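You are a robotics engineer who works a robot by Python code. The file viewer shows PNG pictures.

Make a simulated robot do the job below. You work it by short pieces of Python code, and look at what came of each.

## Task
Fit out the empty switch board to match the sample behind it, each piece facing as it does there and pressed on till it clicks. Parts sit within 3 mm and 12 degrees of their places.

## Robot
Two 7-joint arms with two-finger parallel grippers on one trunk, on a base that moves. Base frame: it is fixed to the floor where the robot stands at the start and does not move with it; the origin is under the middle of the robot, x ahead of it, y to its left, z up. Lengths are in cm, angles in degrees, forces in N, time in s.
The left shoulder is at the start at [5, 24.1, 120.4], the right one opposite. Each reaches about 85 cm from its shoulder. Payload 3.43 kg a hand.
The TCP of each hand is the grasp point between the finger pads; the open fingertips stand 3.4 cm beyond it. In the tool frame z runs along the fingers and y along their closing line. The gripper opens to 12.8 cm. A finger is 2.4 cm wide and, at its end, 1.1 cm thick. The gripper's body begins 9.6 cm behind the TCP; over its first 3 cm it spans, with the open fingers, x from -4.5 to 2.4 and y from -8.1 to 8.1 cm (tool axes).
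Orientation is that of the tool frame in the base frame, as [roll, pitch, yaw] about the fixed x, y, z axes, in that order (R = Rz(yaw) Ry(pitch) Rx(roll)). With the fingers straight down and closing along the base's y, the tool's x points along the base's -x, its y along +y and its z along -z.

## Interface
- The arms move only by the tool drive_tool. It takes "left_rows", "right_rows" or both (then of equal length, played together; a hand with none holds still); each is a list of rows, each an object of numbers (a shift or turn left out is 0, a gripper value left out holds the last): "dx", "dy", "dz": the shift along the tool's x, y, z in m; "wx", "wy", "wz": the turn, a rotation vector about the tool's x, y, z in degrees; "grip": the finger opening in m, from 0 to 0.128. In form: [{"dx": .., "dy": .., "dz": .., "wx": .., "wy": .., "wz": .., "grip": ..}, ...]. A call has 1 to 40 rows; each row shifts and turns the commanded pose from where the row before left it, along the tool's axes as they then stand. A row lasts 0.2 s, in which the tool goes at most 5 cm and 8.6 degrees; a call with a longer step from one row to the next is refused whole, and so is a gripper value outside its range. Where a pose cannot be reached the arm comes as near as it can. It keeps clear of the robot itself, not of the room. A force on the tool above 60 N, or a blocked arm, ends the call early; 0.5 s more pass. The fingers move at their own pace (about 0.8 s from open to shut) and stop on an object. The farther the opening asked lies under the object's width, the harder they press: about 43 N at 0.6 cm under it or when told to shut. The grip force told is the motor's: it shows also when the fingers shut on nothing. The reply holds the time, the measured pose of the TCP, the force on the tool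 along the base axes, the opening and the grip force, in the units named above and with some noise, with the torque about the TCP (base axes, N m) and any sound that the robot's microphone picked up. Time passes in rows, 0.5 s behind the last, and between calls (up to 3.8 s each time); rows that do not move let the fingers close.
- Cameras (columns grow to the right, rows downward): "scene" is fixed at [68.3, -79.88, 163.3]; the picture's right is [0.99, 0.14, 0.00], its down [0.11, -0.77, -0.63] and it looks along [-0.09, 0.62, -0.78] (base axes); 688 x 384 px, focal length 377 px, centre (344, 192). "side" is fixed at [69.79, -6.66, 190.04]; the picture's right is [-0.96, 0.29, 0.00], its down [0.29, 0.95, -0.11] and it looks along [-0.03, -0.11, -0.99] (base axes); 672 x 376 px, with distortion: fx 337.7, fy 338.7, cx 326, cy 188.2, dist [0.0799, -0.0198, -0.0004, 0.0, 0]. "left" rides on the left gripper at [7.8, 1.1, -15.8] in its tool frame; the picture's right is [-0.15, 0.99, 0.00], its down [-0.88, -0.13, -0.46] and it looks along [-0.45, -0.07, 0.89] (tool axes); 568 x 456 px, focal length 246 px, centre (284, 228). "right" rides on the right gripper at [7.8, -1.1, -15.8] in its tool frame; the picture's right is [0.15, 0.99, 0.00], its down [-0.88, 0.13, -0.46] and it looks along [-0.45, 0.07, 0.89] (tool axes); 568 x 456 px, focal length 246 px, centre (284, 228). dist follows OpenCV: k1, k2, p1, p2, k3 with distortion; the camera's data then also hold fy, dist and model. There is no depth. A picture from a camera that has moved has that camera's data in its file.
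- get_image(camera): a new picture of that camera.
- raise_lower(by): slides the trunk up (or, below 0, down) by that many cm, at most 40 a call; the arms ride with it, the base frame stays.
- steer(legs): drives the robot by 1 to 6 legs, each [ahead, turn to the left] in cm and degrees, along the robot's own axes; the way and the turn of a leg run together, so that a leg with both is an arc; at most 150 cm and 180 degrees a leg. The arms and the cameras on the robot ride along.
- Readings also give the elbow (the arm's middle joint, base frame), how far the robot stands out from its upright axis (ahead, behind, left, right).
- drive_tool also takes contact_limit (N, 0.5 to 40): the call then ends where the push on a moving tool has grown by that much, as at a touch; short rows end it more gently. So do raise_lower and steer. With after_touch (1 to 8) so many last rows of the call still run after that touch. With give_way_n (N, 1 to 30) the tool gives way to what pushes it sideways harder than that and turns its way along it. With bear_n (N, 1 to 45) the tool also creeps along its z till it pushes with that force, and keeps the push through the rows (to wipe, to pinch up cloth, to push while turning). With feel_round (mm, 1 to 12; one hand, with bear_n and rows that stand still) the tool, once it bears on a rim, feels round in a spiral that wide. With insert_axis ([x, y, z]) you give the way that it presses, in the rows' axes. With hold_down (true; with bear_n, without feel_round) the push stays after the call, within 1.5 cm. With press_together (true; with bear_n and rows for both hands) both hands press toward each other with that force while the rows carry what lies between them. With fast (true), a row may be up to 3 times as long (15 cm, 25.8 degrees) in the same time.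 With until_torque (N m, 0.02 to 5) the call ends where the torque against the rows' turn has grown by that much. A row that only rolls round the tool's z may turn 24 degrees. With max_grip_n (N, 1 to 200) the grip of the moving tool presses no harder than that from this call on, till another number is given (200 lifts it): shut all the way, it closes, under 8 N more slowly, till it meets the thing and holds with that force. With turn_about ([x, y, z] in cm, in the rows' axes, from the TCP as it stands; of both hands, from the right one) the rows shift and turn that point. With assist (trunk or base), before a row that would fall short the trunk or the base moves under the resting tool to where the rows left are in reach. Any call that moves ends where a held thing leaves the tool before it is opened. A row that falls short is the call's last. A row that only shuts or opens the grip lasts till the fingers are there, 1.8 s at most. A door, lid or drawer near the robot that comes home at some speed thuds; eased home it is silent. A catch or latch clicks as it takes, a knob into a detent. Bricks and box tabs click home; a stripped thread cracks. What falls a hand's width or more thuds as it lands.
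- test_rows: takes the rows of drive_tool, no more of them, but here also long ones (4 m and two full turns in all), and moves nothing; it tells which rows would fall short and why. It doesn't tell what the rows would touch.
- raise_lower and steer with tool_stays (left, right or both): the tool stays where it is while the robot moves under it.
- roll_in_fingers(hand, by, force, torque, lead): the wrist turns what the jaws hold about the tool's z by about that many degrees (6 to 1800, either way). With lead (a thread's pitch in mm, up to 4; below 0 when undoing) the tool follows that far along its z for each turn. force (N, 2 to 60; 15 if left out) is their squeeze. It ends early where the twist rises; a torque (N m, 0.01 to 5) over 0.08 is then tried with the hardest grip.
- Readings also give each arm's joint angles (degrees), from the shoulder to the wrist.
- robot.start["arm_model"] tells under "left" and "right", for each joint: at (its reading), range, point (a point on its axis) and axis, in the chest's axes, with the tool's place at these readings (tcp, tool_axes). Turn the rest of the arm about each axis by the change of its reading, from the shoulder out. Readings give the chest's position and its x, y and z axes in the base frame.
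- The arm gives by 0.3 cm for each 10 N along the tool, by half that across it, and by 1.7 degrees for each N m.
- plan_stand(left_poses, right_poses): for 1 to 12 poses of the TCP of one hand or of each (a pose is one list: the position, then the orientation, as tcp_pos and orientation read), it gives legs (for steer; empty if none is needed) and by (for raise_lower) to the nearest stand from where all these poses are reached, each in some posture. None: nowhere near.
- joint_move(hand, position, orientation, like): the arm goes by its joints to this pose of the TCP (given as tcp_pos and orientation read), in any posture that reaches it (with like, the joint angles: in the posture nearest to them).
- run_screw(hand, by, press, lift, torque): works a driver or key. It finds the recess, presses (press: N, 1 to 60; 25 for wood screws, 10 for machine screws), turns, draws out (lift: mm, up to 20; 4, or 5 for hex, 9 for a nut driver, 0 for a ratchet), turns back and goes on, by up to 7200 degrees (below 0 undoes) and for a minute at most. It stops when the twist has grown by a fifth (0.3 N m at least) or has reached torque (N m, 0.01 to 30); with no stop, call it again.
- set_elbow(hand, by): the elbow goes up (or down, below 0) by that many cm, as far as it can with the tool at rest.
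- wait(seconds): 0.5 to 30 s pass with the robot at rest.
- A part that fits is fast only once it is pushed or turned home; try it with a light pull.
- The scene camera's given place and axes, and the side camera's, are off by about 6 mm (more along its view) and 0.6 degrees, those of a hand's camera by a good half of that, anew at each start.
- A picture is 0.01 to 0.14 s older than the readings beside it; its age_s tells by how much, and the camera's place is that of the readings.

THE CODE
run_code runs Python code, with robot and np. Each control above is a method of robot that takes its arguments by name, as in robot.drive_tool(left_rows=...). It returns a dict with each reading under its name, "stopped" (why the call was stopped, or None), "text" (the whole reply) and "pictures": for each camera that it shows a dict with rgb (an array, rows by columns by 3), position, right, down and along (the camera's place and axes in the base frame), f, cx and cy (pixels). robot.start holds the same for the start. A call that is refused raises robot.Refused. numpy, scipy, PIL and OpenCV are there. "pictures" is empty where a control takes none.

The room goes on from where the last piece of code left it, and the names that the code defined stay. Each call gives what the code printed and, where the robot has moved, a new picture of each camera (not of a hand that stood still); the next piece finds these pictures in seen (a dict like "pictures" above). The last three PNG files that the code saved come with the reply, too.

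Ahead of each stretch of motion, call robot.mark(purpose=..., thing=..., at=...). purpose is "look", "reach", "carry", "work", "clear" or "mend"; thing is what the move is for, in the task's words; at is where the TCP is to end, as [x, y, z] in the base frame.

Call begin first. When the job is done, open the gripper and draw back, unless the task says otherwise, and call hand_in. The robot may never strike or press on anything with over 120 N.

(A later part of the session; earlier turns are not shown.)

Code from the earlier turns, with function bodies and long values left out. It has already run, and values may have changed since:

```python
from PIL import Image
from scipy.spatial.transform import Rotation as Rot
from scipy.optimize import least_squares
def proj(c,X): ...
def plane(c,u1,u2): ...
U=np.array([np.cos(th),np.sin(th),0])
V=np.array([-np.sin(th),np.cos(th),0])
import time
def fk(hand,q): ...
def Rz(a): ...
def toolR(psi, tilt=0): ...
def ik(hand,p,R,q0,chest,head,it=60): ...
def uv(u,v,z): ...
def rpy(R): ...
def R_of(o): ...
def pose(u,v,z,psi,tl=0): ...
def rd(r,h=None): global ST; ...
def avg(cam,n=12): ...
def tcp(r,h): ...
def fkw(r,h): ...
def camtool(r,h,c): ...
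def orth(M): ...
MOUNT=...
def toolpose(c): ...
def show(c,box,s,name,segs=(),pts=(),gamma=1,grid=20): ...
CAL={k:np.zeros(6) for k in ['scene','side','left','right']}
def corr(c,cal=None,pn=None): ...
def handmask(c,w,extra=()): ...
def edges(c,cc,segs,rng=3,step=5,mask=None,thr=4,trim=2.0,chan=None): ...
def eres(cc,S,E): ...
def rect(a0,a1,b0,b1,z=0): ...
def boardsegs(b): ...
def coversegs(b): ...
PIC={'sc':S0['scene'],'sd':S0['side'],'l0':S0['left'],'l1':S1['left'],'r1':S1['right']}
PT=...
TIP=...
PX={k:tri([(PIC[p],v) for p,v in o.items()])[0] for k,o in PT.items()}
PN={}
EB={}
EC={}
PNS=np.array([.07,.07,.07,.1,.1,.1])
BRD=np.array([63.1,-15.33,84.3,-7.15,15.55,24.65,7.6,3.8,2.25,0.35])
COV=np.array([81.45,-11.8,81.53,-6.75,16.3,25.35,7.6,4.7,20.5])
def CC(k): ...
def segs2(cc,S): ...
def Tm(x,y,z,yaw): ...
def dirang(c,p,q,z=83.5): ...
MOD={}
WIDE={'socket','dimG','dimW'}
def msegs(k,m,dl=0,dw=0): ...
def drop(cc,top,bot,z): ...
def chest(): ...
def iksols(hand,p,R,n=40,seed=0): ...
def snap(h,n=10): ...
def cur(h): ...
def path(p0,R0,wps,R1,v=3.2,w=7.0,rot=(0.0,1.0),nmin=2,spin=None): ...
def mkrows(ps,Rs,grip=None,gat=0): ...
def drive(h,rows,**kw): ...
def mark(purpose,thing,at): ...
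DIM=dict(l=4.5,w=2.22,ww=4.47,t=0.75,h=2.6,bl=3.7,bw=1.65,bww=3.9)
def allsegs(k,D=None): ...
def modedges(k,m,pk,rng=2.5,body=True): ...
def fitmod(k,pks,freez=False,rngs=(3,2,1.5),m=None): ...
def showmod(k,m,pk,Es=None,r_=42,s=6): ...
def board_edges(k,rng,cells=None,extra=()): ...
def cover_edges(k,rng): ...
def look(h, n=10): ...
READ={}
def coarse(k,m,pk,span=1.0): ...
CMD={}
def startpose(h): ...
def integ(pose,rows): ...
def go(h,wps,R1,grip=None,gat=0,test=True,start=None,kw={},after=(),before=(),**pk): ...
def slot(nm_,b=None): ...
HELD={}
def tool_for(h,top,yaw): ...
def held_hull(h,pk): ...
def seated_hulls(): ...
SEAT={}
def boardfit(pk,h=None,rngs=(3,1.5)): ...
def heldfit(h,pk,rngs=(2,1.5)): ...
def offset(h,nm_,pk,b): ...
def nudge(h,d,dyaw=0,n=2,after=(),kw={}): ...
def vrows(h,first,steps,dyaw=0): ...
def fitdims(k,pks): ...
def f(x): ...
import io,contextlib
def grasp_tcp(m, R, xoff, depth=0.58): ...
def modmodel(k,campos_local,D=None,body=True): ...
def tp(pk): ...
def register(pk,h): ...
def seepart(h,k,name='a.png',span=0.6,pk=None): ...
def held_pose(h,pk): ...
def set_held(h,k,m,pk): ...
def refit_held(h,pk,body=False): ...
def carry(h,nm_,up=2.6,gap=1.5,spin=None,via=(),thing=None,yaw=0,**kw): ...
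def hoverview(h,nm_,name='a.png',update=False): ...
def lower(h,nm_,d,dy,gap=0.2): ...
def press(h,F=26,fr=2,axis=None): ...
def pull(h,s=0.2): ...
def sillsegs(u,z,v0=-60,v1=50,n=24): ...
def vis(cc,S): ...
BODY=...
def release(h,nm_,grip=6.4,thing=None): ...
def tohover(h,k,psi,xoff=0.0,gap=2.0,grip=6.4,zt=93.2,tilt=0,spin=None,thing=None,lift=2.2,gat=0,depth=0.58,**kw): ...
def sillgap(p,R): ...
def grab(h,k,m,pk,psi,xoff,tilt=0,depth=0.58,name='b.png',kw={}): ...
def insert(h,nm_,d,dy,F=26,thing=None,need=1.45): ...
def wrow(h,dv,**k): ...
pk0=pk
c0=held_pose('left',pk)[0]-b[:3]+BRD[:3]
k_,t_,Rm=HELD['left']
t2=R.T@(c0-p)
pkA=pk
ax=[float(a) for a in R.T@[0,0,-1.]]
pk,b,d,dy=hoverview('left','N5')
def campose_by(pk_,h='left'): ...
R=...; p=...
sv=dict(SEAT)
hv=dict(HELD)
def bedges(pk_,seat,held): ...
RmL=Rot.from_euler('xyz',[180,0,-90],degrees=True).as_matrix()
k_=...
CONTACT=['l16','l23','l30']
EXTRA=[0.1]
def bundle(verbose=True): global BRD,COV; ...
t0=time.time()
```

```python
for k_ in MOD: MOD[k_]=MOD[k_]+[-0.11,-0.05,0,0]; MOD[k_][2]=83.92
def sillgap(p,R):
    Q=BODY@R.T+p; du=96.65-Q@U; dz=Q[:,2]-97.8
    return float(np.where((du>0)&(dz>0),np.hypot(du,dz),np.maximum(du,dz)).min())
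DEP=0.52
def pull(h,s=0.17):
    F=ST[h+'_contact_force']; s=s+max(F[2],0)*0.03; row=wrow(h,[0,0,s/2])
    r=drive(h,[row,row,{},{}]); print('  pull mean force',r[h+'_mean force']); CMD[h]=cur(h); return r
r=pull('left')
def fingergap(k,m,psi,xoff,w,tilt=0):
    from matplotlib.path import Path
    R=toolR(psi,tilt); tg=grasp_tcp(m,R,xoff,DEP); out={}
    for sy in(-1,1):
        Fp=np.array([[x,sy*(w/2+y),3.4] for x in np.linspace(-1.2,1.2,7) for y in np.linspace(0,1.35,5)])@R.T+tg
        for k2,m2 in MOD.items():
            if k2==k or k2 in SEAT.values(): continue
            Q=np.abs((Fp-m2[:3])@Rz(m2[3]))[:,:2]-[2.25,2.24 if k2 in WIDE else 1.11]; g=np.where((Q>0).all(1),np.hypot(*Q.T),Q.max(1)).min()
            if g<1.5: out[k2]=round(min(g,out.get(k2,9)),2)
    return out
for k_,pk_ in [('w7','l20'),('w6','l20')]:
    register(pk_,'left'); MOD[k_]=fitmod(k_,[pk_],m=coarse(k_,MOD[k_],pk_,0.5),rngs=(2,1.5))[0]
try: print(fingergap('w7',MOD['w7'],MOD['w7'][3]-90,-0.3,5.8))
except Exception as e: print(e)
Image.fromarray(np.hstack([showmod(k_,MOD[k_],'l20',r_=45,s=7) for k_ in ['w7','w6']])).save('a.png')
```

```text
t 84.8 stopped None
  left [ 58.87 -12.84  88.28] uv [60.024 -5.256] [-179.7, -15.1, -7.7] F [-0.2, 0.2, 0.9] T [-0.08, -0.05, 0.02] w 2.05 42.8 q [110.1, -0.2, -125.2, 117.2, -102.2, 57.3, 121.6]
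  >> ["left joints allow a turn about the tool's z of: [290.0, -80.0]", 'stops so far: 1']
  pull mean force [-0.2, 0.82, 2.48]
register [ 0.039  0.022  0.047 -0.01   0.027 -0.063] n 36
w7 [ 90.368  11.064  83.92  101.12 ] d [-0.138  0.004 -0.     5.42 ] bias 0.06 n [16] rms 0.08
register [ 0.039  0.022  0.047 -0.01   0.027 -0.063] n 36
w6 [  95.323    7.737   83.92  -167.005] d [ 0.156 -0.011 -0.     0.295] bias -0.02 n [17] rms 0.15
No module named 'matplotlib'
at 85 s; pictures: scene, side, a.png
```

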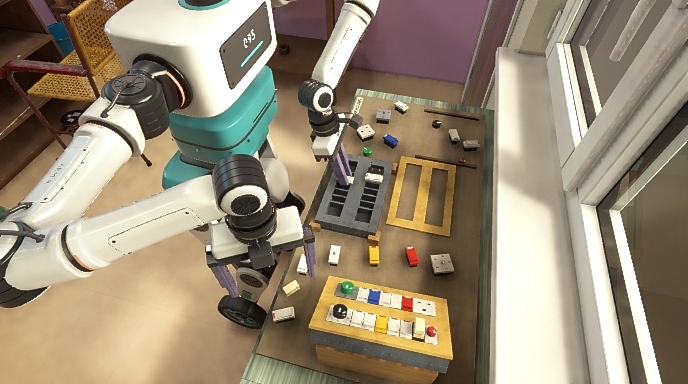

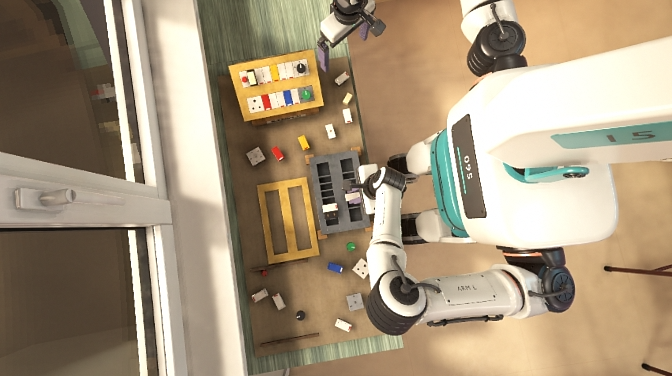

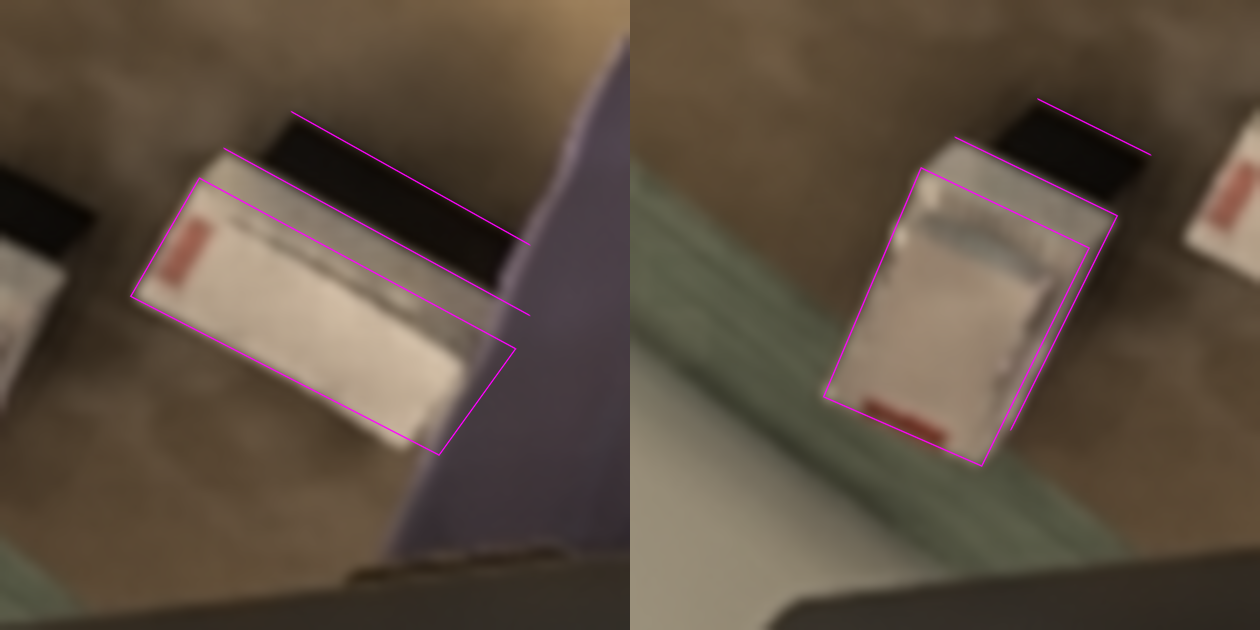

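```python
def fingergap(k,m,psi,xoff,w,tilt=0):
    R=toolR(psi,tilt); tg=grasp_tcp(m,R,xoff,DEP); out={}
    for sy in(-1,1):
        Fp=np.array([[x,sy*(w/2+y),3.4] for x in np.linspace(-1.2,1.2,7) for y in np.linspace(0,1.35,5)])@R.T+tg
        for k2,m2 in MOD.items():
            if k2==k or k2 in SEAT.values(): continue
            Q=np.abs((Fp-m2[:3])@Rz(m2[3]))[:,:2]-[2.25,2.24 if k2 in WIDE else 1.11]; g=np.where((Q>0).all(1),np.hypot(*Q.T),Q.max(1)).min()
            if g<1.5: out[k2]=round(min(g,out.get(k2,9)),2)
    return out
r=pull('left',0.17)
def pull(h,s=0.17):
    F=ST[h+'_contact_force']; s=s+max(F[2],0)*0.037; row=wrow(h,[0,0,s/2])
    r=drive(h,[row,row,{},{},{}]); print('  pull mean force',r[h+'_mean force']); CMD[h]=cur(h); return r
print(fingergap('w7',MOD['w7'],MOD['w7'][3]-90,-0.3,5.8))
if r['left_contact_force'][2]<-2.5:
    release('left','N5',grip=3.4,thing='blank plate')
    tohover('left','w7',MOD['w7'][3]-90,xoff=-0.3,gap=2.2,grip=5.8,gat=3,zt=93.6,thing='white rocker switch')
    pk,m=seepart('left','w7'); print(fingergap('w7',m,m[3]-90,-0.3,5.8))
```

```text
t 85.7 stopped None
  left [ 58.89 -12.84  88.32] uv [60.044 -5.253] [-179.8, -14.8, -7.6] F [-3.2, 0.5, -0.2] T [-0.08, 0.04, -0.06] w 2.05 43.1 q [110.1, -0.1, -125.2, 117.1, -101.9, 57.2, 121.2]
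  >> ["left joints allow a turn about the tool's z of: [290.0, -80.0]", 'stops so far: 1']
  pull mean force [-1.9, -0.22, 0.03]
{'w6': np.float64(0.44)}
at 86 s; pictures: scene, side
```

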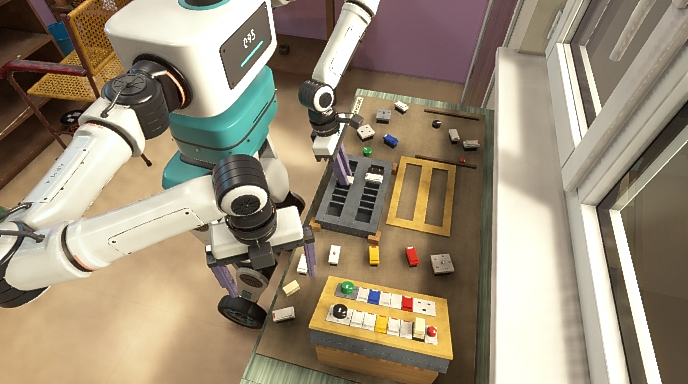

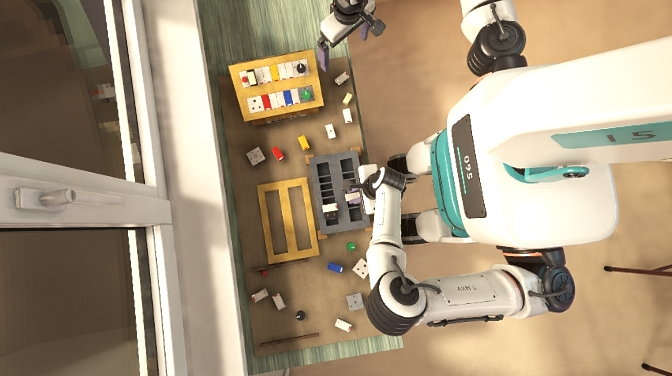

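```python
r=pull('left',0.19)
pk=look('left'); print(campose_by(pk)[0],campose_by('l33')[0])
if r['left_mean force'][2]<-2.5:
    release('left','N5',grip=3.4,thing='blank plate')
    tohover('left','w7',MOD['w7'][3]-90,xoff=-0.3,gap=2.2,grip=5.8,gat=3,zt=93.6,thing='white rocker switch')
    pk,m=seepart('left','w7'); print(fingergap('w7',m,m[3]-90,-0.3,5.8))
```

```text
t 87.4 stopped None
  left [ 59.06 -12.7   88.7 ] uv [60.195 -5.093] [-179.5, -14.7, -7.6] F [-0.9, 1.9, -0.4] T [0.07, 0.17, 0.04] w 2.05 42.9 q [110.3, -0.1, -124.7, 116.9, -100.9, 57.6, 120.5]
  >> ["left joints allow a turn about the tool's z of: [290.0, -80.0]", 'stops so far: 1']
  pull mean force [-0.16, 0.33, -0.38]
[ 58.861 -12.693  88.541] [ 58.879 -12.711  88.525]
at 87 s; pictures: scene, side
```

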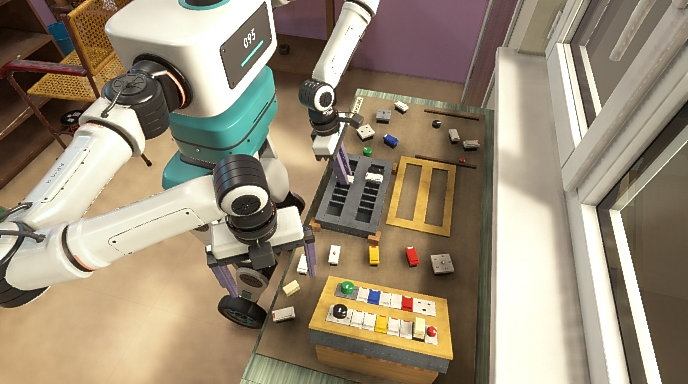

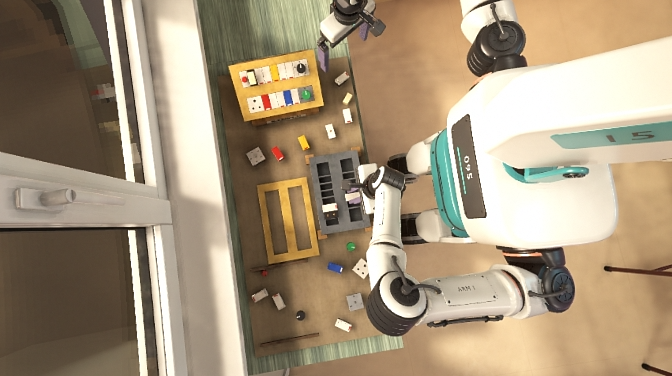

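```python
def campose_cover(pk_):
    c=PIC[pk_]; PN.pop(pk_,None); E_=cover_edges(pk_,5); S=coversegs(COV)[0]
    s=least_squares(lambda x:np.r_[eres(corr(c,None,x),S,E_)/0.3,x/[.15,.15,.15,.15,.15,.15]],np.zeros(6),loss='soft_l1'); return toolpose(c)[0]+s.x[:3]
print(campose_cover('l33'),campose_cover(pk))
def release(h,nm_,grip=6.4,thing=None,down=0.1):
    k=HELD.pop(h)[0]; SEAT[nm_]=k; p,R=cur(h); mark('clear',thing or k,p+[0,0,3])
    drive(h,([wrow(h,[0,0,-down])] if down else [])+[{'grip':grip/100}]); CMD[h]=cur(h)
release('left','N5',grip=3.4,thing='blank plate',down=0.25)
tohover('left','w7',MOD['w7'][3]-90,xoff=-0.3,gap=2.2,grip=5.8,gat=3,zt=93.6,thing='white rocker switch')
pk,m=seepart('left','w7'); print(fingergap('w7',m,m[3]-90,-0.3,5.8))
```

```text
[ 58.944 -12.762  88.496] [ 59.011 -12.802  88.801]
t 88.9 stopped None
  left [ 58.94 -12.8   88.41] uv [60.089 -5.207] [-179.4, -15.2, -7.5] F [0.0, 0.0, 0.2] T [0.0, 0.04, 0.0] w 3.43 0.1 q [110.1, -0.5, -125.1, 117.0, -102.0, 57.7, 121.5]
  >> ["left joints allow a turn about the tool's z of: [290.0, -80.0]", 'stops so far: 1']
path sill gap 3.6
t 93.3 stopped None
  left [90.81 11.03 89.35] uv [88.672 22.479] [179.9, 0.2, 11.0] F [0.3, 0.1, 0.9] T [0.03, -0.02, 0.02] w 5.74 0.0 q [93.7, 24.0, -121.8, 44.7, -64.8, 71.9, 36.5]
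  >> ["left joints allow a turn about the tool's z of: [210.0, -140.0]", 'stops so far: 1']
  err [ 0.141 -0.127 -0.053] [-0.264  0.112  0.056] vsCMD [ 0.145 -0.128 -0.053] [-0.264  0.112  0.056] read-cam [ 0.007  0.035 -0.117]
register [ 0.055  0.031  0.008  0.052  0.02  -0.058] n 13
w7 [ 90.414  11.1    83.92  101.542] d [-0.001  0.068  0.     4.423] bias 0.05 n [19] rms 0.43
shift [0.046 0.036 0.    0.423]
{'w6': np.float64(0.36)}
at 93 s; pictures: scene, left, side, a.png
```

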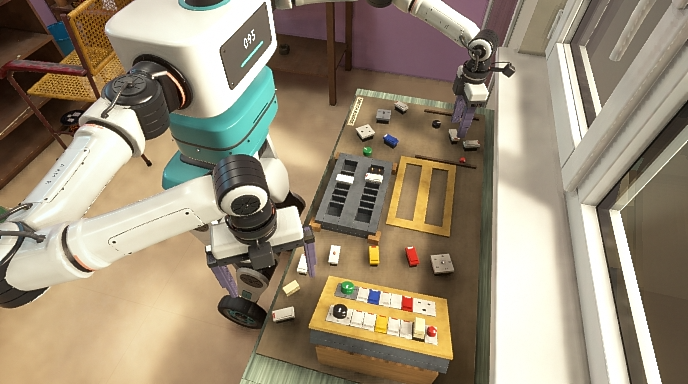

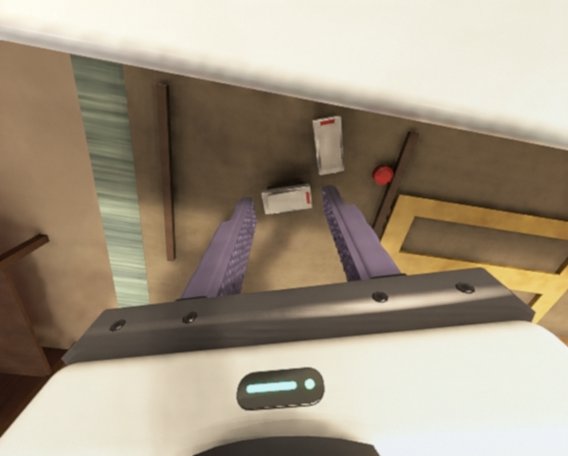

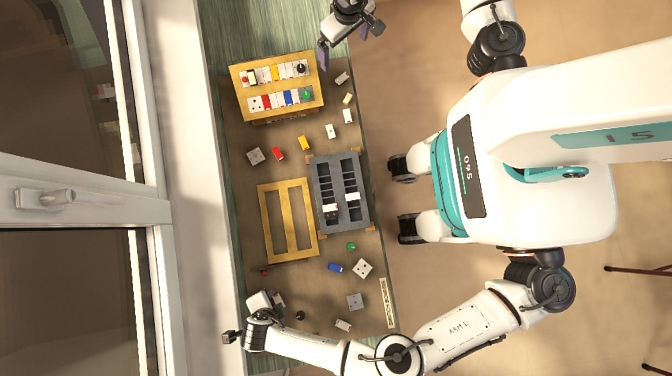

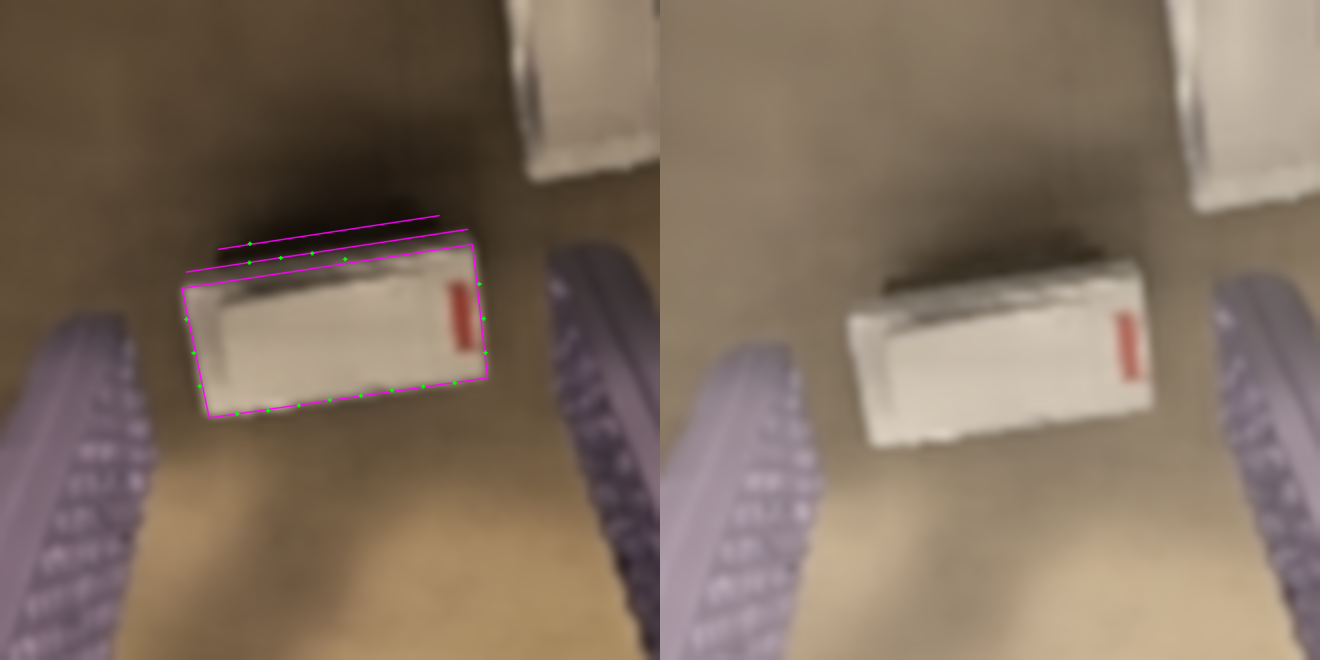

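```python
MOD['w6']=fitmod('w6',[pk],rngs=(2,1.5))[0]; print(fingergap('w7',m,m[3]-90,-0.3,5.8))
pk=grab('left','w7',m,pk,m[3]-90,-0.3,depth=DEP)
if pk and 4.25<ST['left_grip_width']<4.5:
    carry('left','N4',thing='white rocker switch')
    pk,b,d,dy=hoverview('left','N4')
```

```text
w6 [  95.394    7.753   83.92  -167.772] d [ 0.071  0.017  0.    -0.767] bias -0.06 n [24] rms 0.33
{'w6': np.float64(0.45)}
t 95.5 stopped None
  left [90.61 11.15 86.72] uv [88.459 22.573] [179.8, 0.2, 11.6] F [0.7, -0.7, -0.2] T [0.0, 0.02, 0.01] w 4.38 43.0 q [90.7, 23.5, -121.8, 43.2, -65.2, 69.6, 36.4]
  >> ["left joints allow a turn about the tool's z of: [210.0, -140.0]", 'stops so far: 1']
  err [-0.069 -0.171 -0.013] [-0.25   0.107  0.135] vsCMD [ 0.129 -0.273 -0.057] [-0.356  0.152  0.157] read-cam [-0.029  0.161 -0.067]
register [ 0.071  0.144 -0.039  0.042  0.005 -0.013] n 13
held w7 [-0.29   0.     2.829] [179.849   0.    -90.   ]
held d(x,z,bias) [-0.004  0.    -0.15 ] n 15 rms 0.12
held d(x,z,bias) [-0.    0.   -0.15] n 15 rms 0.12
[-0.293 -0.     2.829] tip depth 0.5717660657427359
t 101.5 stopped None
  left [ 59.1  -15.12  91.68] uv [60.542 -7.488] [179.8, 0.3, -97.3] F [-0.5, -0.3, -0.4] T [0.01, -0.01, 0.0] w 4.38 43.5 q [104.2, 5.6, -113.8, 104.3, -80.5, 65.5, 6.2]
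  >> ["left joints allow a turn about the tool's z of: [180.0, -180.0]", 'stops so far: 1']
  err [-0.015  0.363  0.025] [0.195 0.248 0.06 ] vsCMD [0.148 0.07  0.068] [0.053 0.309 0.124] read-cam [-0.003 -0.217 -0.128]
board d [0.011 0.051 0.029 0.029] bias -0.08 n 176 rms 0.33
held d(x,z,bias) [-0.008 -0.    -0.012] n 7 rms 0.02
to pocket: du,dv,dz [ 0.092 -0.323 -1.497] dyaw -0.03 tilt [ 0.271 -0.162]
at 102 s; pictures: scene, left, side, b.png, a.png
```

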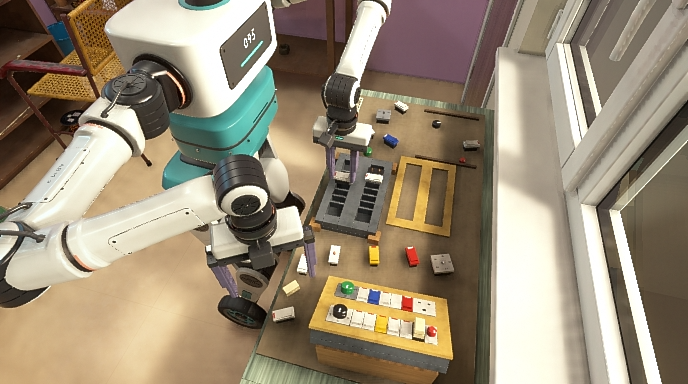

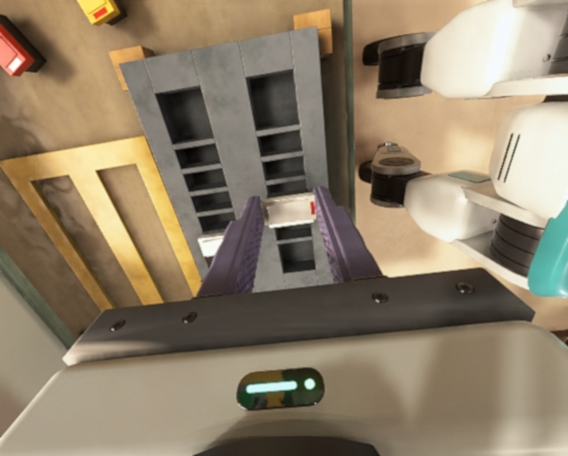

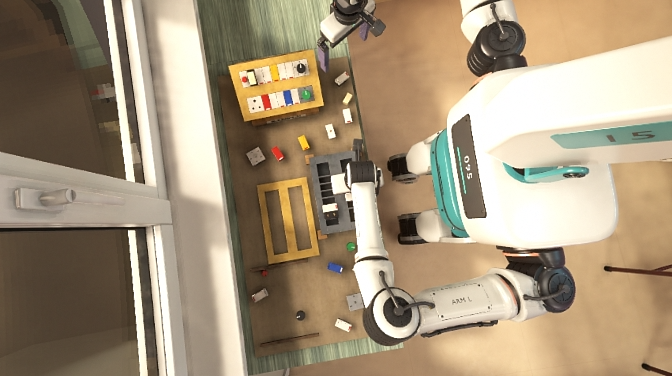

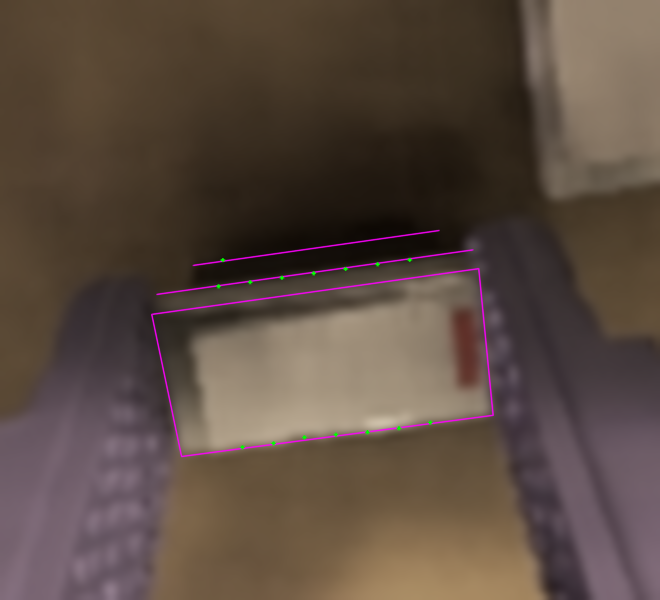

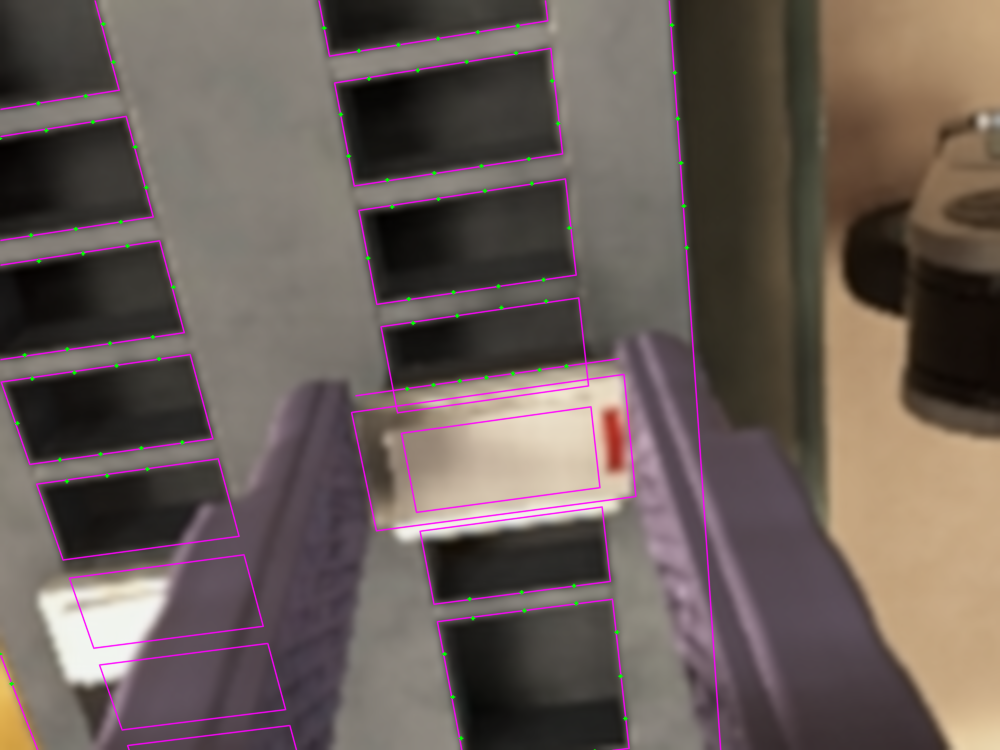

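```python
def snapped(r): return any(l.startswith('heard') for l in r['text'].split('\n'))
def bear(h,F=24,n=7):
    R=cur(h)[1]; kw={} if R[2,2]<-0.995 else dict(insert_axis=[float(a) for a in R.T@[0,0,-1.]])
    r=drive(h,[{}]*n,bear_n=F,**kw); CMD[h]=cur(h); return r
def slidein(h,d,dy,depth=1.45,lim=7):
    tot=-d[2]+depth; st=[]
    while sum(st)<tot-1e-6:
        s=sum(st)+d[2]; st.append(min(0.16 if s<0.35 else 0.32,tot-sum(st)))
    r=drive(h,vrows(h,[d[0],d[1],0],st,dy),contact_limit=lim); CMD[h]=cur(h); return r
def insert(h,nm_,d,dy,F=24,thing=None,gap=0.25):
    mark('work',thing or HELD[h][0],cur(h)[0]+d-[0,0,1.75])
    pk,b,d,dy=lower(h,nm_,d,dy,gap)
    if np.hypot(d[0],d[1])>0.25: print('OFF'); return False
    r=slidein(h,d,dy); pk,b,d,dy=hoverview(h,nm_)
    if snapped(r): s=True
    elif d[2]<0.7:
        R=cur(h)[1]; r=press(h,F,axis=None if R[2,2]<-0.995 else R.T@[0,0,-1.]); s=snapped(r)
    else: r=bear(h,F); s=snapped(r)
    pk,b,d,dy=hoverview(h,nm_); print('SNAP' if s else 'NO SNAP','tip above board',(tp(pk)[0]+3.4*tp(pk)[1][:,2])[2]-b[2]); return s
ok=insert('left','N4',d,dy,thing='white rocker switch')
```

```text
t 102.4 stopped None
  left [ 59.13 -15.23  90.37] uv [60.586 -7.593] [179.7, 0.3, -97.3] F [0.6, -1.0, -1.5] T [-0.02, -0.02, 0.0] w 4.38 43.2 q [102.7, 4.6, -114.8, 103.1, -81.7, 64.6, 6.4]
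  >> ["left joints allow a turn about the tool's z of: [170.0, -170.0]", 'stops so far: 1']
board d [0.056 0.005 0.027 0.076] bias -0.04 n 179 rms 0.34
held d(x,z,bias) [-0.009 -0.    -0.012] n 7 rms 0.02
to pocket: du,dv,dz [ 0.001  0.001 -0.278] dyaw -0.0 tilt [ 0.282 -0.154]
t 104.5 stopped None
  left [ 59.17 -15.51  89.05] uv [60.661 -7.866] [179.8, 0.3, -97.2] F [-0.5, 0.2, 6.9] T [0.0, 0.03, 0.01] w 4.38 43.3 q [101.2, 4.0, -116.0, 102.4, -83.3, 63.5, 6.8]
  >> ["left joints allow a turn about the tool's z of: [180.0, -170.0]", 'stops so far: 1']
board d [-0.083  0.02   0.041  0.098] bias 0.01 n 185 rms 0.4
held d(x,z,bias) [-0.032 -0.    -0.108] n 8 rms 0.08
to pocket: du,dv,dz [-0.012  0.022  1.13 ] dyaw 0.02 tilt [ 0.234 -0.052]
t 106.1 stopped None
  left [ 59.09 -15.37  88.42] uv [60.564 -7.737] [179.9, 0.4, -97.3] F [-1.2, 3.9, 21.8] T [0.17, 0.06, 0.0] w 4.38 43.5 q [100.5, 3.6, -116.4, 101.8, -83.9, 63.3, 6.8]
  >> ["left joints allow a turn about the tool's z of: [180.0, -170.0]", 'heard: snap', 'stops so far: 1']
board d [ 0.145 -0.204 -0.017  0.124] bias 0.03 n 190 rms 0.39
held d(x,z,bias) [ 0.017  0.001 -0.567] n 14 rms 0.16
to pocket: du,dv,dz [-0.014  0.023  1.701] dyaw -0.01 tilt [ 0.097 -0.183]
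SNAP tip above board 0.2767338424136341
at 106 s; pictures: scene, left, side, a.png
```

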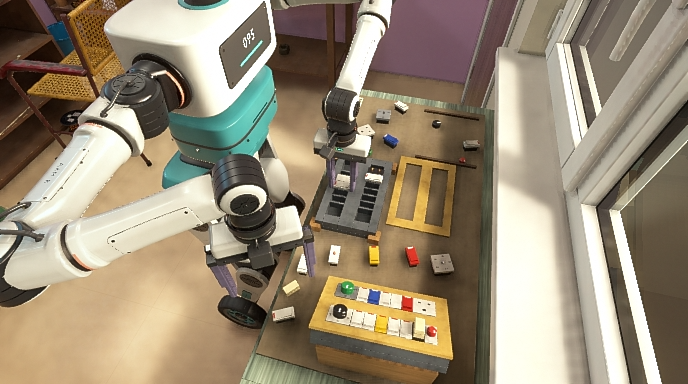

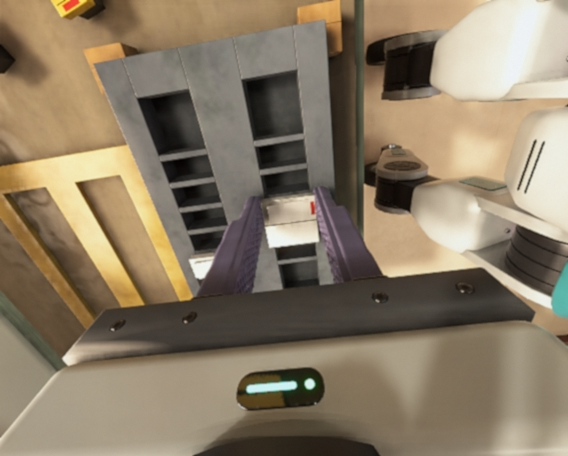

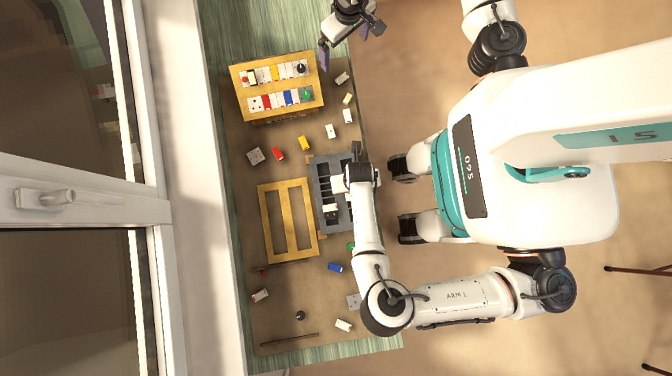

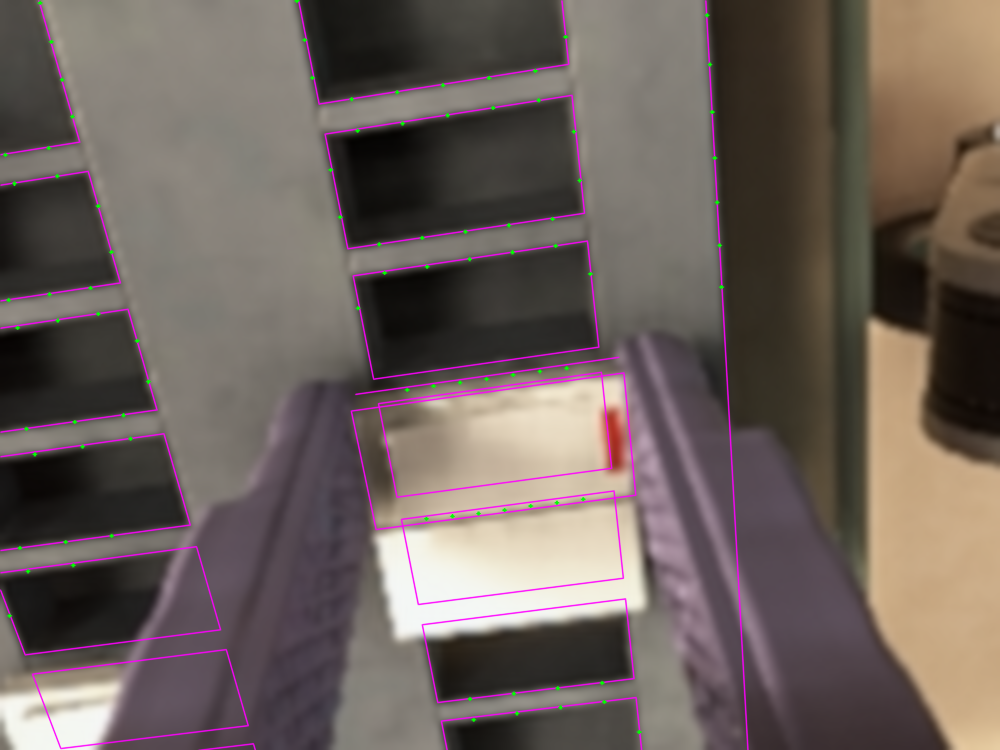

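```python
DIM['seat']=0.85
def unload(h,extra=0.12):
    F=ST[h+'_contact_force']; s=extra+max(F[2],0)*0.035; row=wrow(h,[0,0,s/2])
    r=drive(h,[row,row,{},{}]); print('  pull force',r[h+'_contact_force']); CMD[h]=cur(h); return r
def finish(h,nm_,thing,grip=5.8,extra=0.15):
    z0=campose_by([k_ for k_ in PIC if k_[0]==h[0]][-1],h)[0][2]
    unload(h,extra); pk=look(h,6); z1=campose_by(pk,h)[0][2]; print('  rose against the board by',round(z1-z0,3))
    if z1-z0>0.1: print('CAME LOOSE?'); return False
    release(h,nm_,grip=grip,thing=thing,down=0); return True
def over_seated(h,nm_,psi,xoff,tip=0.46,gap=1.3,grip=5.8,lift=2.1):
    R=toolR(BRD[3]+psi); m_=np.r_[slot(nm_)+[0,0,tip+DEP],BRD[3]]; tg=grasp_tcp(m_,R,xoff,DEP); p0,_=startpose(h); d=tg-p0; d[2]=0; zt=BRD[2]+3.4+0.3+lift
    go(h,[np.r_[p0[:2],zt-0.5],np.r_[(p0+0.3*d)[:2],zt],np.r_[(p0+0.85*d)[:2],zt],tg+[0,0,gap]],R,grip=grip,v=2.2,after=[{}])
    pk=look(h); b,E1=boardfit(pk,h); cc=CC(pk); show(PIC[pk],(190,120,390,270),5,'a.png',segs2(cc,boardsegs(b)[0]),E1[:,2:4],grid=0)
    m_=np.r_[slot(nm_,b)+[0,0,tip+DEP],b[3]]; R=toolR(b[3]+psi); return pk,b,grasp_tcp(m_,R,xoff,DEP),R
if finish('left','N4','white rocker switch'):
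    mark('mend','white rocker switch',slot('F6')+[0,-0.3,3.8])
    pk,b,tg,R=over_seated('left','F6',-90,-0.33); print(tg-tp(pk)[0])
```

```text
t 107.0 stopped None
  left [ 59.1  -15.35  88.42] uv [60.571 -7.716] [179.8, 0.2, -97.2] F [0.7, 0.2, -0.4] T [-0.07, 0.03, 0.02] w 4.38 42.7 q [100.5, 3.9, -116.4, 102.3, -84.1, 63.1, 7.0]
  >> ["left joints allow a turn about the tool's z of: [180.0, -170.0]", 'stops so far: 1']
  pull force [0.7, 0.2, -0.4]
  rose against the board by 0.013
t 107.6 stopped None
  left [ 59.09 -15.34  88.44] uv [60.56  -7.707] [179.8, 0.2, -97.2] F [0.6, 0.1, -0.3] T [0.01, -0.02, -0.01] w 5.75 0.1 q [100.5, 3.9, -116.4, 102.3, -84.1, 63.1, 7.0]
  >> ["left joints allow a turn about the tool's z of: [180.0, -170.0]", 'stops so far: 1']
t 109.6 stopped None
  left [ 67.12 -11.93  89.85] uv [68.092 -3.305] [179.9, 0.0, -97.6] F [-0.1, 0.0, -0.3] T [-0.01, -0.02, 0.01] w 5.75 0.1 q [100.3, 12.3, -115.6, 94.9, -81.0, 66.0, -9.4]
  >> ["left joints allow a turn about the tool's z of: [160.0, -200.0]", 'stops so far: 1']
  err [-0.112 -0.199 -0.041] [-0.172  0.073 -0.268] vsCMD [-0.113 -0.198 -0.04 ] [-0.172  0.073 -0.268] read-cam [-0.019  0.057 -0.173]
board d [-0.023 -0.098 -0.007  0.113] bias 0.04 n 191 rms 0.16
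[ 0.083  0.11  -1.267]
at 110 s; pictures: scene, left, side, a.png
```

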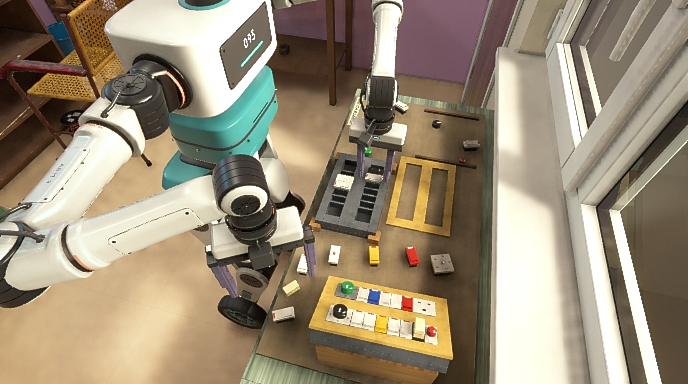

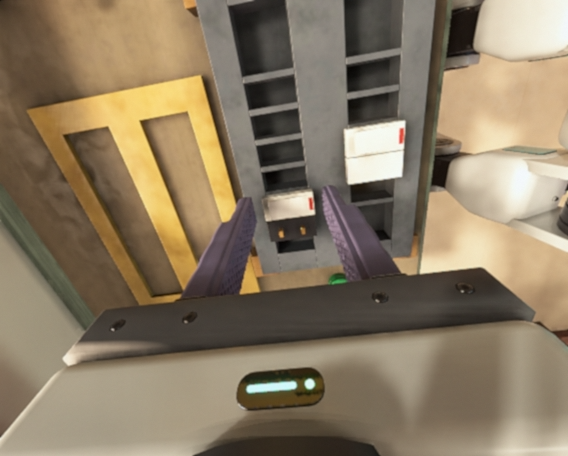

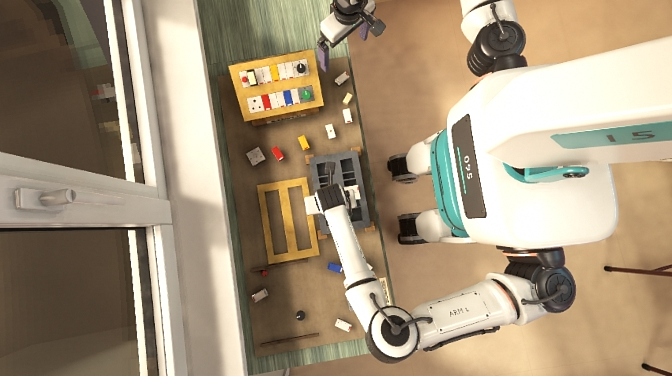

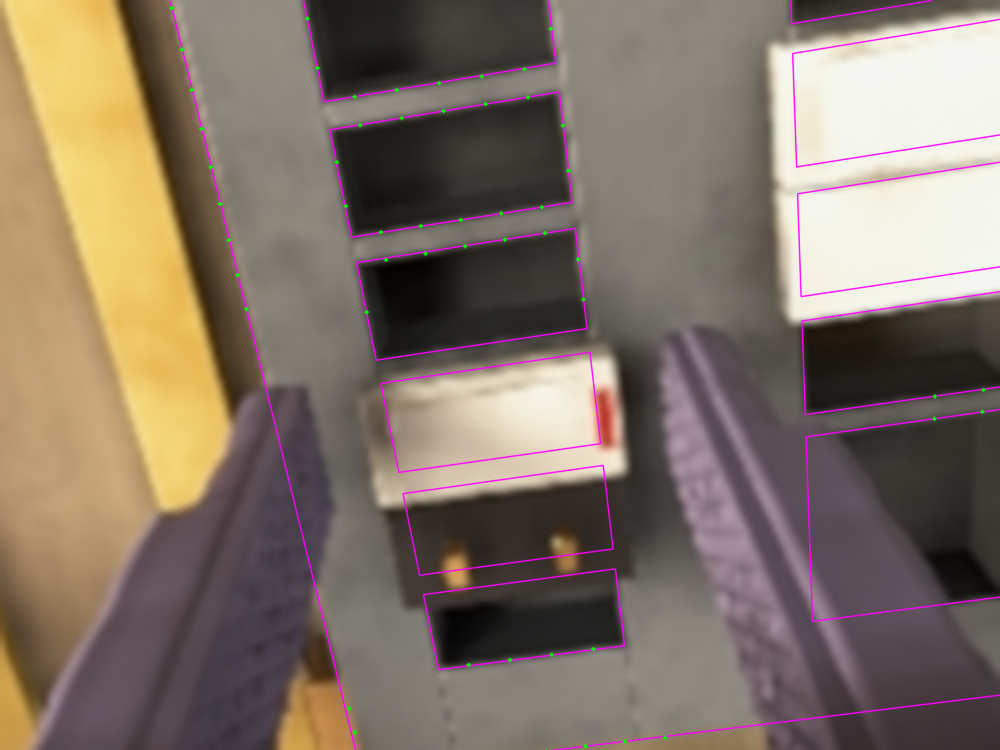

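```python
go('left',[tg],R,v=0.8,start=(tp(pk)[0],startpose('left')[1]),after=[{},{'grip':0.0}])
pk=look('left',6); z0=campose_by(pk)[0]; print('tip above board',z0[2]-3.4-BRD[2])
r=bear('left',24)
pk=look('left',6); z1=campose_by(pk)[0]; print('sank',z0[2]-z1[2],snapped(r))
```

```text
t 111.4 stopped None
  left [ 67.22 -11.87  88.67] uv [68.183 -3.233] [-179.9, -0.1, -97.2] F [0.1, -0.6, 0.4] T [0.02, 0.02, 0.04] w 4.38 43.1 q [99.1, 12.1, -116.5, 94.4, -82.2, 65.0, -8.8]
  >> ["left joints allow a turn about the tool's z of: [160.0, -200.0]", 'stops so far: 1']
  err [ 0.187 -0.034  0.094] [-0.162 -0.095 -0.031] vsCMD [ 0.073 -0.235  0.055] [-0.231 -0.066 -0.138] read-cam [-0.189  0.042 -0.182]
tip above board 0.5220470592976625
t 113.0 stopped None
  left [ 67.22 -11.9   88.48] uv [68.187 -3.262] [-179.9, 0.0, -97.2] F [-2.3, 4.1, 24.0] T [0.19, 0.19, 0.0] w 4.38 43.1 q [98.6, 11.8, -116.5, 93.7, -82.4, 65.1, -9.1]
  >> ["left joints allow a turn about the tool's z of: [160.0, -180.0]", 'heard: snap', 'stops so far: 1']
sank 0.20147934988676752 True
at 113 s; pictures: scene, left, side
```

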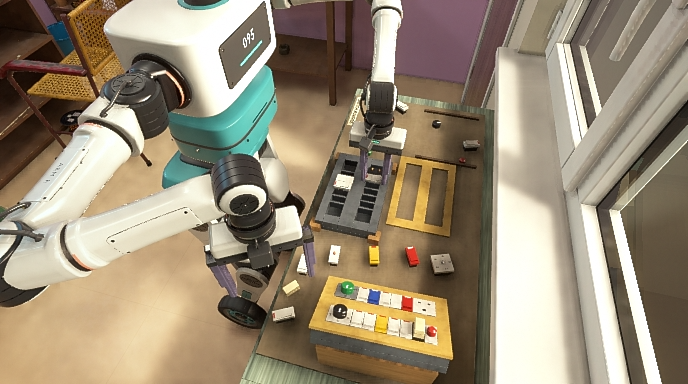

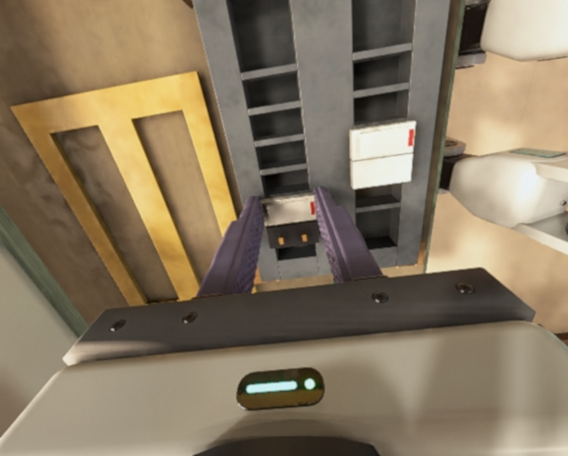

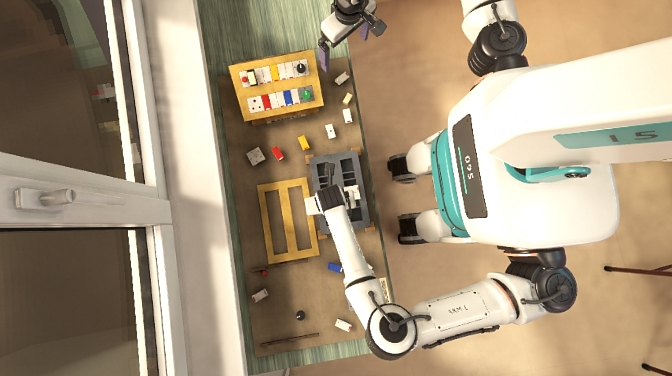

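```python
unload('left',0.15); drive('left',[{'grip':0.058}]); CMD['left']=cur('left')
pk=look('left',6); b,_=boardfit(pk,'left'); R=toolR(b[3]-90); tg=grasp_tcp(np.r_[slot('F7',b)+[0,0,0.48+DEP],b[3]],R,0.36,DEP); print(tg-tp(pk)[0])
mark('mend','fuse holder',tg)
go('left',[tg],R,v=1.2,start=(tp(pk)[0],startpose('left')[1]),after=[{},{'grip':0.0}])
pk=look('left',6); z0=campose_by(pk)[0]; print('tip above board',z0[2]-3.4-BRD[2],(z0-slot('F7'))@V)
r=bear('left',24)
pk=look('left',6); z1=campose_by(pk)[0]; print('sank',z0[2]-z1[2],snapped(r))
```

```text
t 113.9 stopped None
  left [ 67.23 -11.88  88.49] uv [68.195 -3.241] [-179.9, -0.1, -97.2] F [0.7, -0.2, 2.7] T [-0.02, 0.02, 0.01] w 4.38 42.6 q [98.7, 12.1, -116.4, 94.3, -82.5, 65.0, -8.9]
  >> ["left joints allow a turn about the tool's z of: [160.0, -200.0]", 'stops so far: 1']
  pull force [0.7, -0.2, 2.7]
t 114.7 stopped None
  left [ 67.16 -11.9   88.47] uv [68.128 -3.27 ] [-179.9, -0.1, -97.2] F [-0.4, 0.7, -0.1] T [-0.02, -0.02, 0.01] w 5.8 0.1 q [98.6, 12.1, -116.5, 94.3, -82.6, 64.9, -8.9]
  >> ["left joints allow a turn about the tool's z of: [160.0, -200.0]", 'stops so far: 1']
board d [ 0.053 -0.097 -0.045  0.037] bias 0.08 n 204 rms 0.16
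[0.381 2.927 0.247]
t 117.0 stopped None
  left [67.5  -8.87 88.75] uv [68.08  -0.221] [180.0, 0.1, -97.2] F [-2.0, 0.4, 0.0] T [0.0, 0.1, -0.03] w 4.36 43.0 q [99.7, 17.0, -117.3, 98.1, -83.5, 64.8, -10.0]
  >> ["left joints allow a turn about the tool's z of: [160.0, -190.0]", 'stops so far: 1']
  err [ 0.095 -0.063  0.085] [ 0.058  0.082 -0.083] vsCMD [ 0.095 -0.062  0.083] [ 0.058  0.082 -0.083] read-cam [-0.266  0.157 -0.075]
tip above board 0.506030803389649 0.3342123934921032
t 118.6 stopped None
  left [67.65 -8.98 88.53] uv [68.243 -0.311] [-179.7, 0.2, -97.4] F [-6.4, 5.1, 24.1] T [0.1, 0.2, -0.05] w 4.36 42.8 q [99.3, 16.8, -117.4, 97.7, -83.9, 64.7, -10.1]
  >> ["left joints allow a turn about the tool's z of: [160.0, -180.0]", 'heard: snap', 'stops so far: 1']
sank 0.20824097096277683 True
at 119 s; pictures: scene, left, side
```

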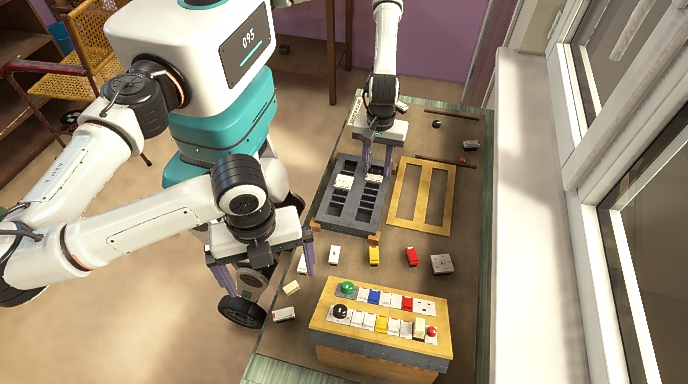

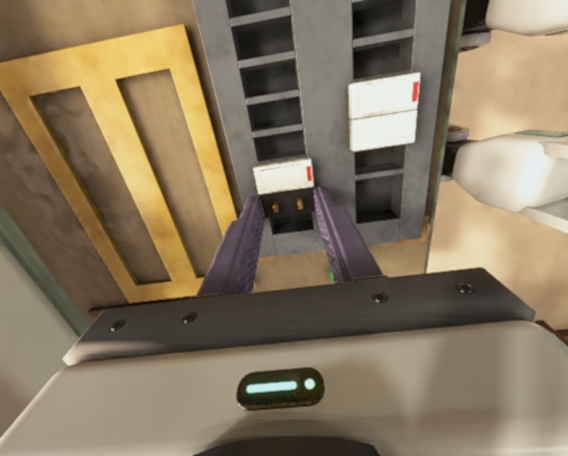

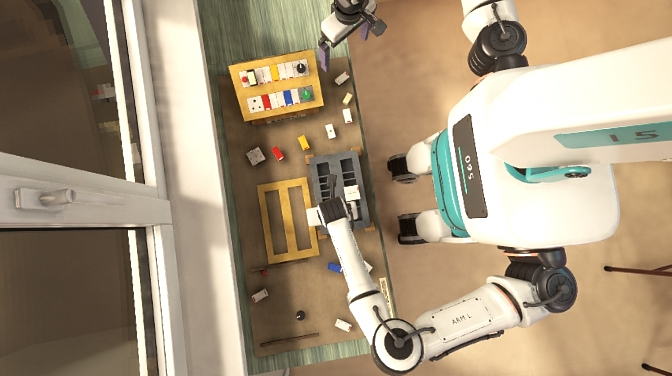

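```python
def unload(h,extra=0.15):
    F=ST[h+'_contact_force']; s=extra+max(F[2],0)*0.04; row=wrow(h,[0,0,s/2])
    r=drive(h,[row,row,{},{}]); print('  pull force',r[h+'_contact_force']); CMD[h]=cur(h); return r
HELD['left']=('holder',np.array([0.36,0,2.9]),RmL)
if finish('left','F7','fuse holder'):
    m=MOD['blue']; print(fingergap('blue',m,m[3]-90,-0.33,6.0))
    tohover('left','blue',m[3]-90,xoff=-0.33,gap=2.2,grip=6.0,zt=93.0,lift=2.5,thing='blue rocker switch')
    pk,m=seepart('left','blue')
```

```text
t 119.5 stopped None
  left [67.65 -8.97 88.53] uv [68.241 -0.301] [-179.9, 0.1, -97.4] F [-3.1, 0.0, -0.6] T [-0.04, -0.01, 0.01] w 4.36 42.9 q [99.4, 17.0, -117.3, 98.2, -84.0, 64.7, -9.8]
  >> ["left joints allow a turn about the tool's z of: [160.0, -190.0]", 'stops so far: 1']
  pull force [-3.1, 0.0, -0.6]
  rose against the board by 0.004
t 120.3 stopped None
  left [67.7  -8.97 88.57] uv [68.291 -0.295] [-179.8, 0.1, -97.4] F [-0.6, 0.6, 0.1] T [0.0, 0.0, -0.04] w 5.77 0.1 q [99.5, 17.0, -117.3, 98.2, -84.1, 64.7, -9.8]
  >> ["left joints allow a turn about the tool's z of: [160.0, -190.0]", 'stops so far: 1']
{'socket': np.float64(0.83)}
path sill gap 17.9
t 122.5 stopped None
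  left [70.94  6.11 89.33] uv [69.589 15.074] [179.7, 0.0, -125.5] F [-0.1, -0.1, -0.9] T [0.02, 0.04, 0.02] w 6.0 0.0 q [102.7, 43.0, -120.4, 107.3, -87.1, 66.8, -54.4]
  >> ["left joints allow a turn about the tool's z of: [110.0, -230.0]", 'stops so far: 1']
  err [ 0.036 -0.109  0.07 ] [ 0.163  0.166 -0.087] vsCMD [ 0.036 -0.108  0.069] [ 0.163  0.166 -0.087] read-cam [-0.045 -0.003 -0.26 ]
register [ 0.044  0.051 -0.019 -0.03   0.011  0.088] n 67
blue [ 71.053   6.512  83.92  -35.8  ] d [-0.078 -0.034 -0.    -0.338] bias -0.52 n [25] rms 0.36
shift [-0.087  0.022 -0.    -0.338]
at 123 s; pictures: scene, left, side, a.png
```

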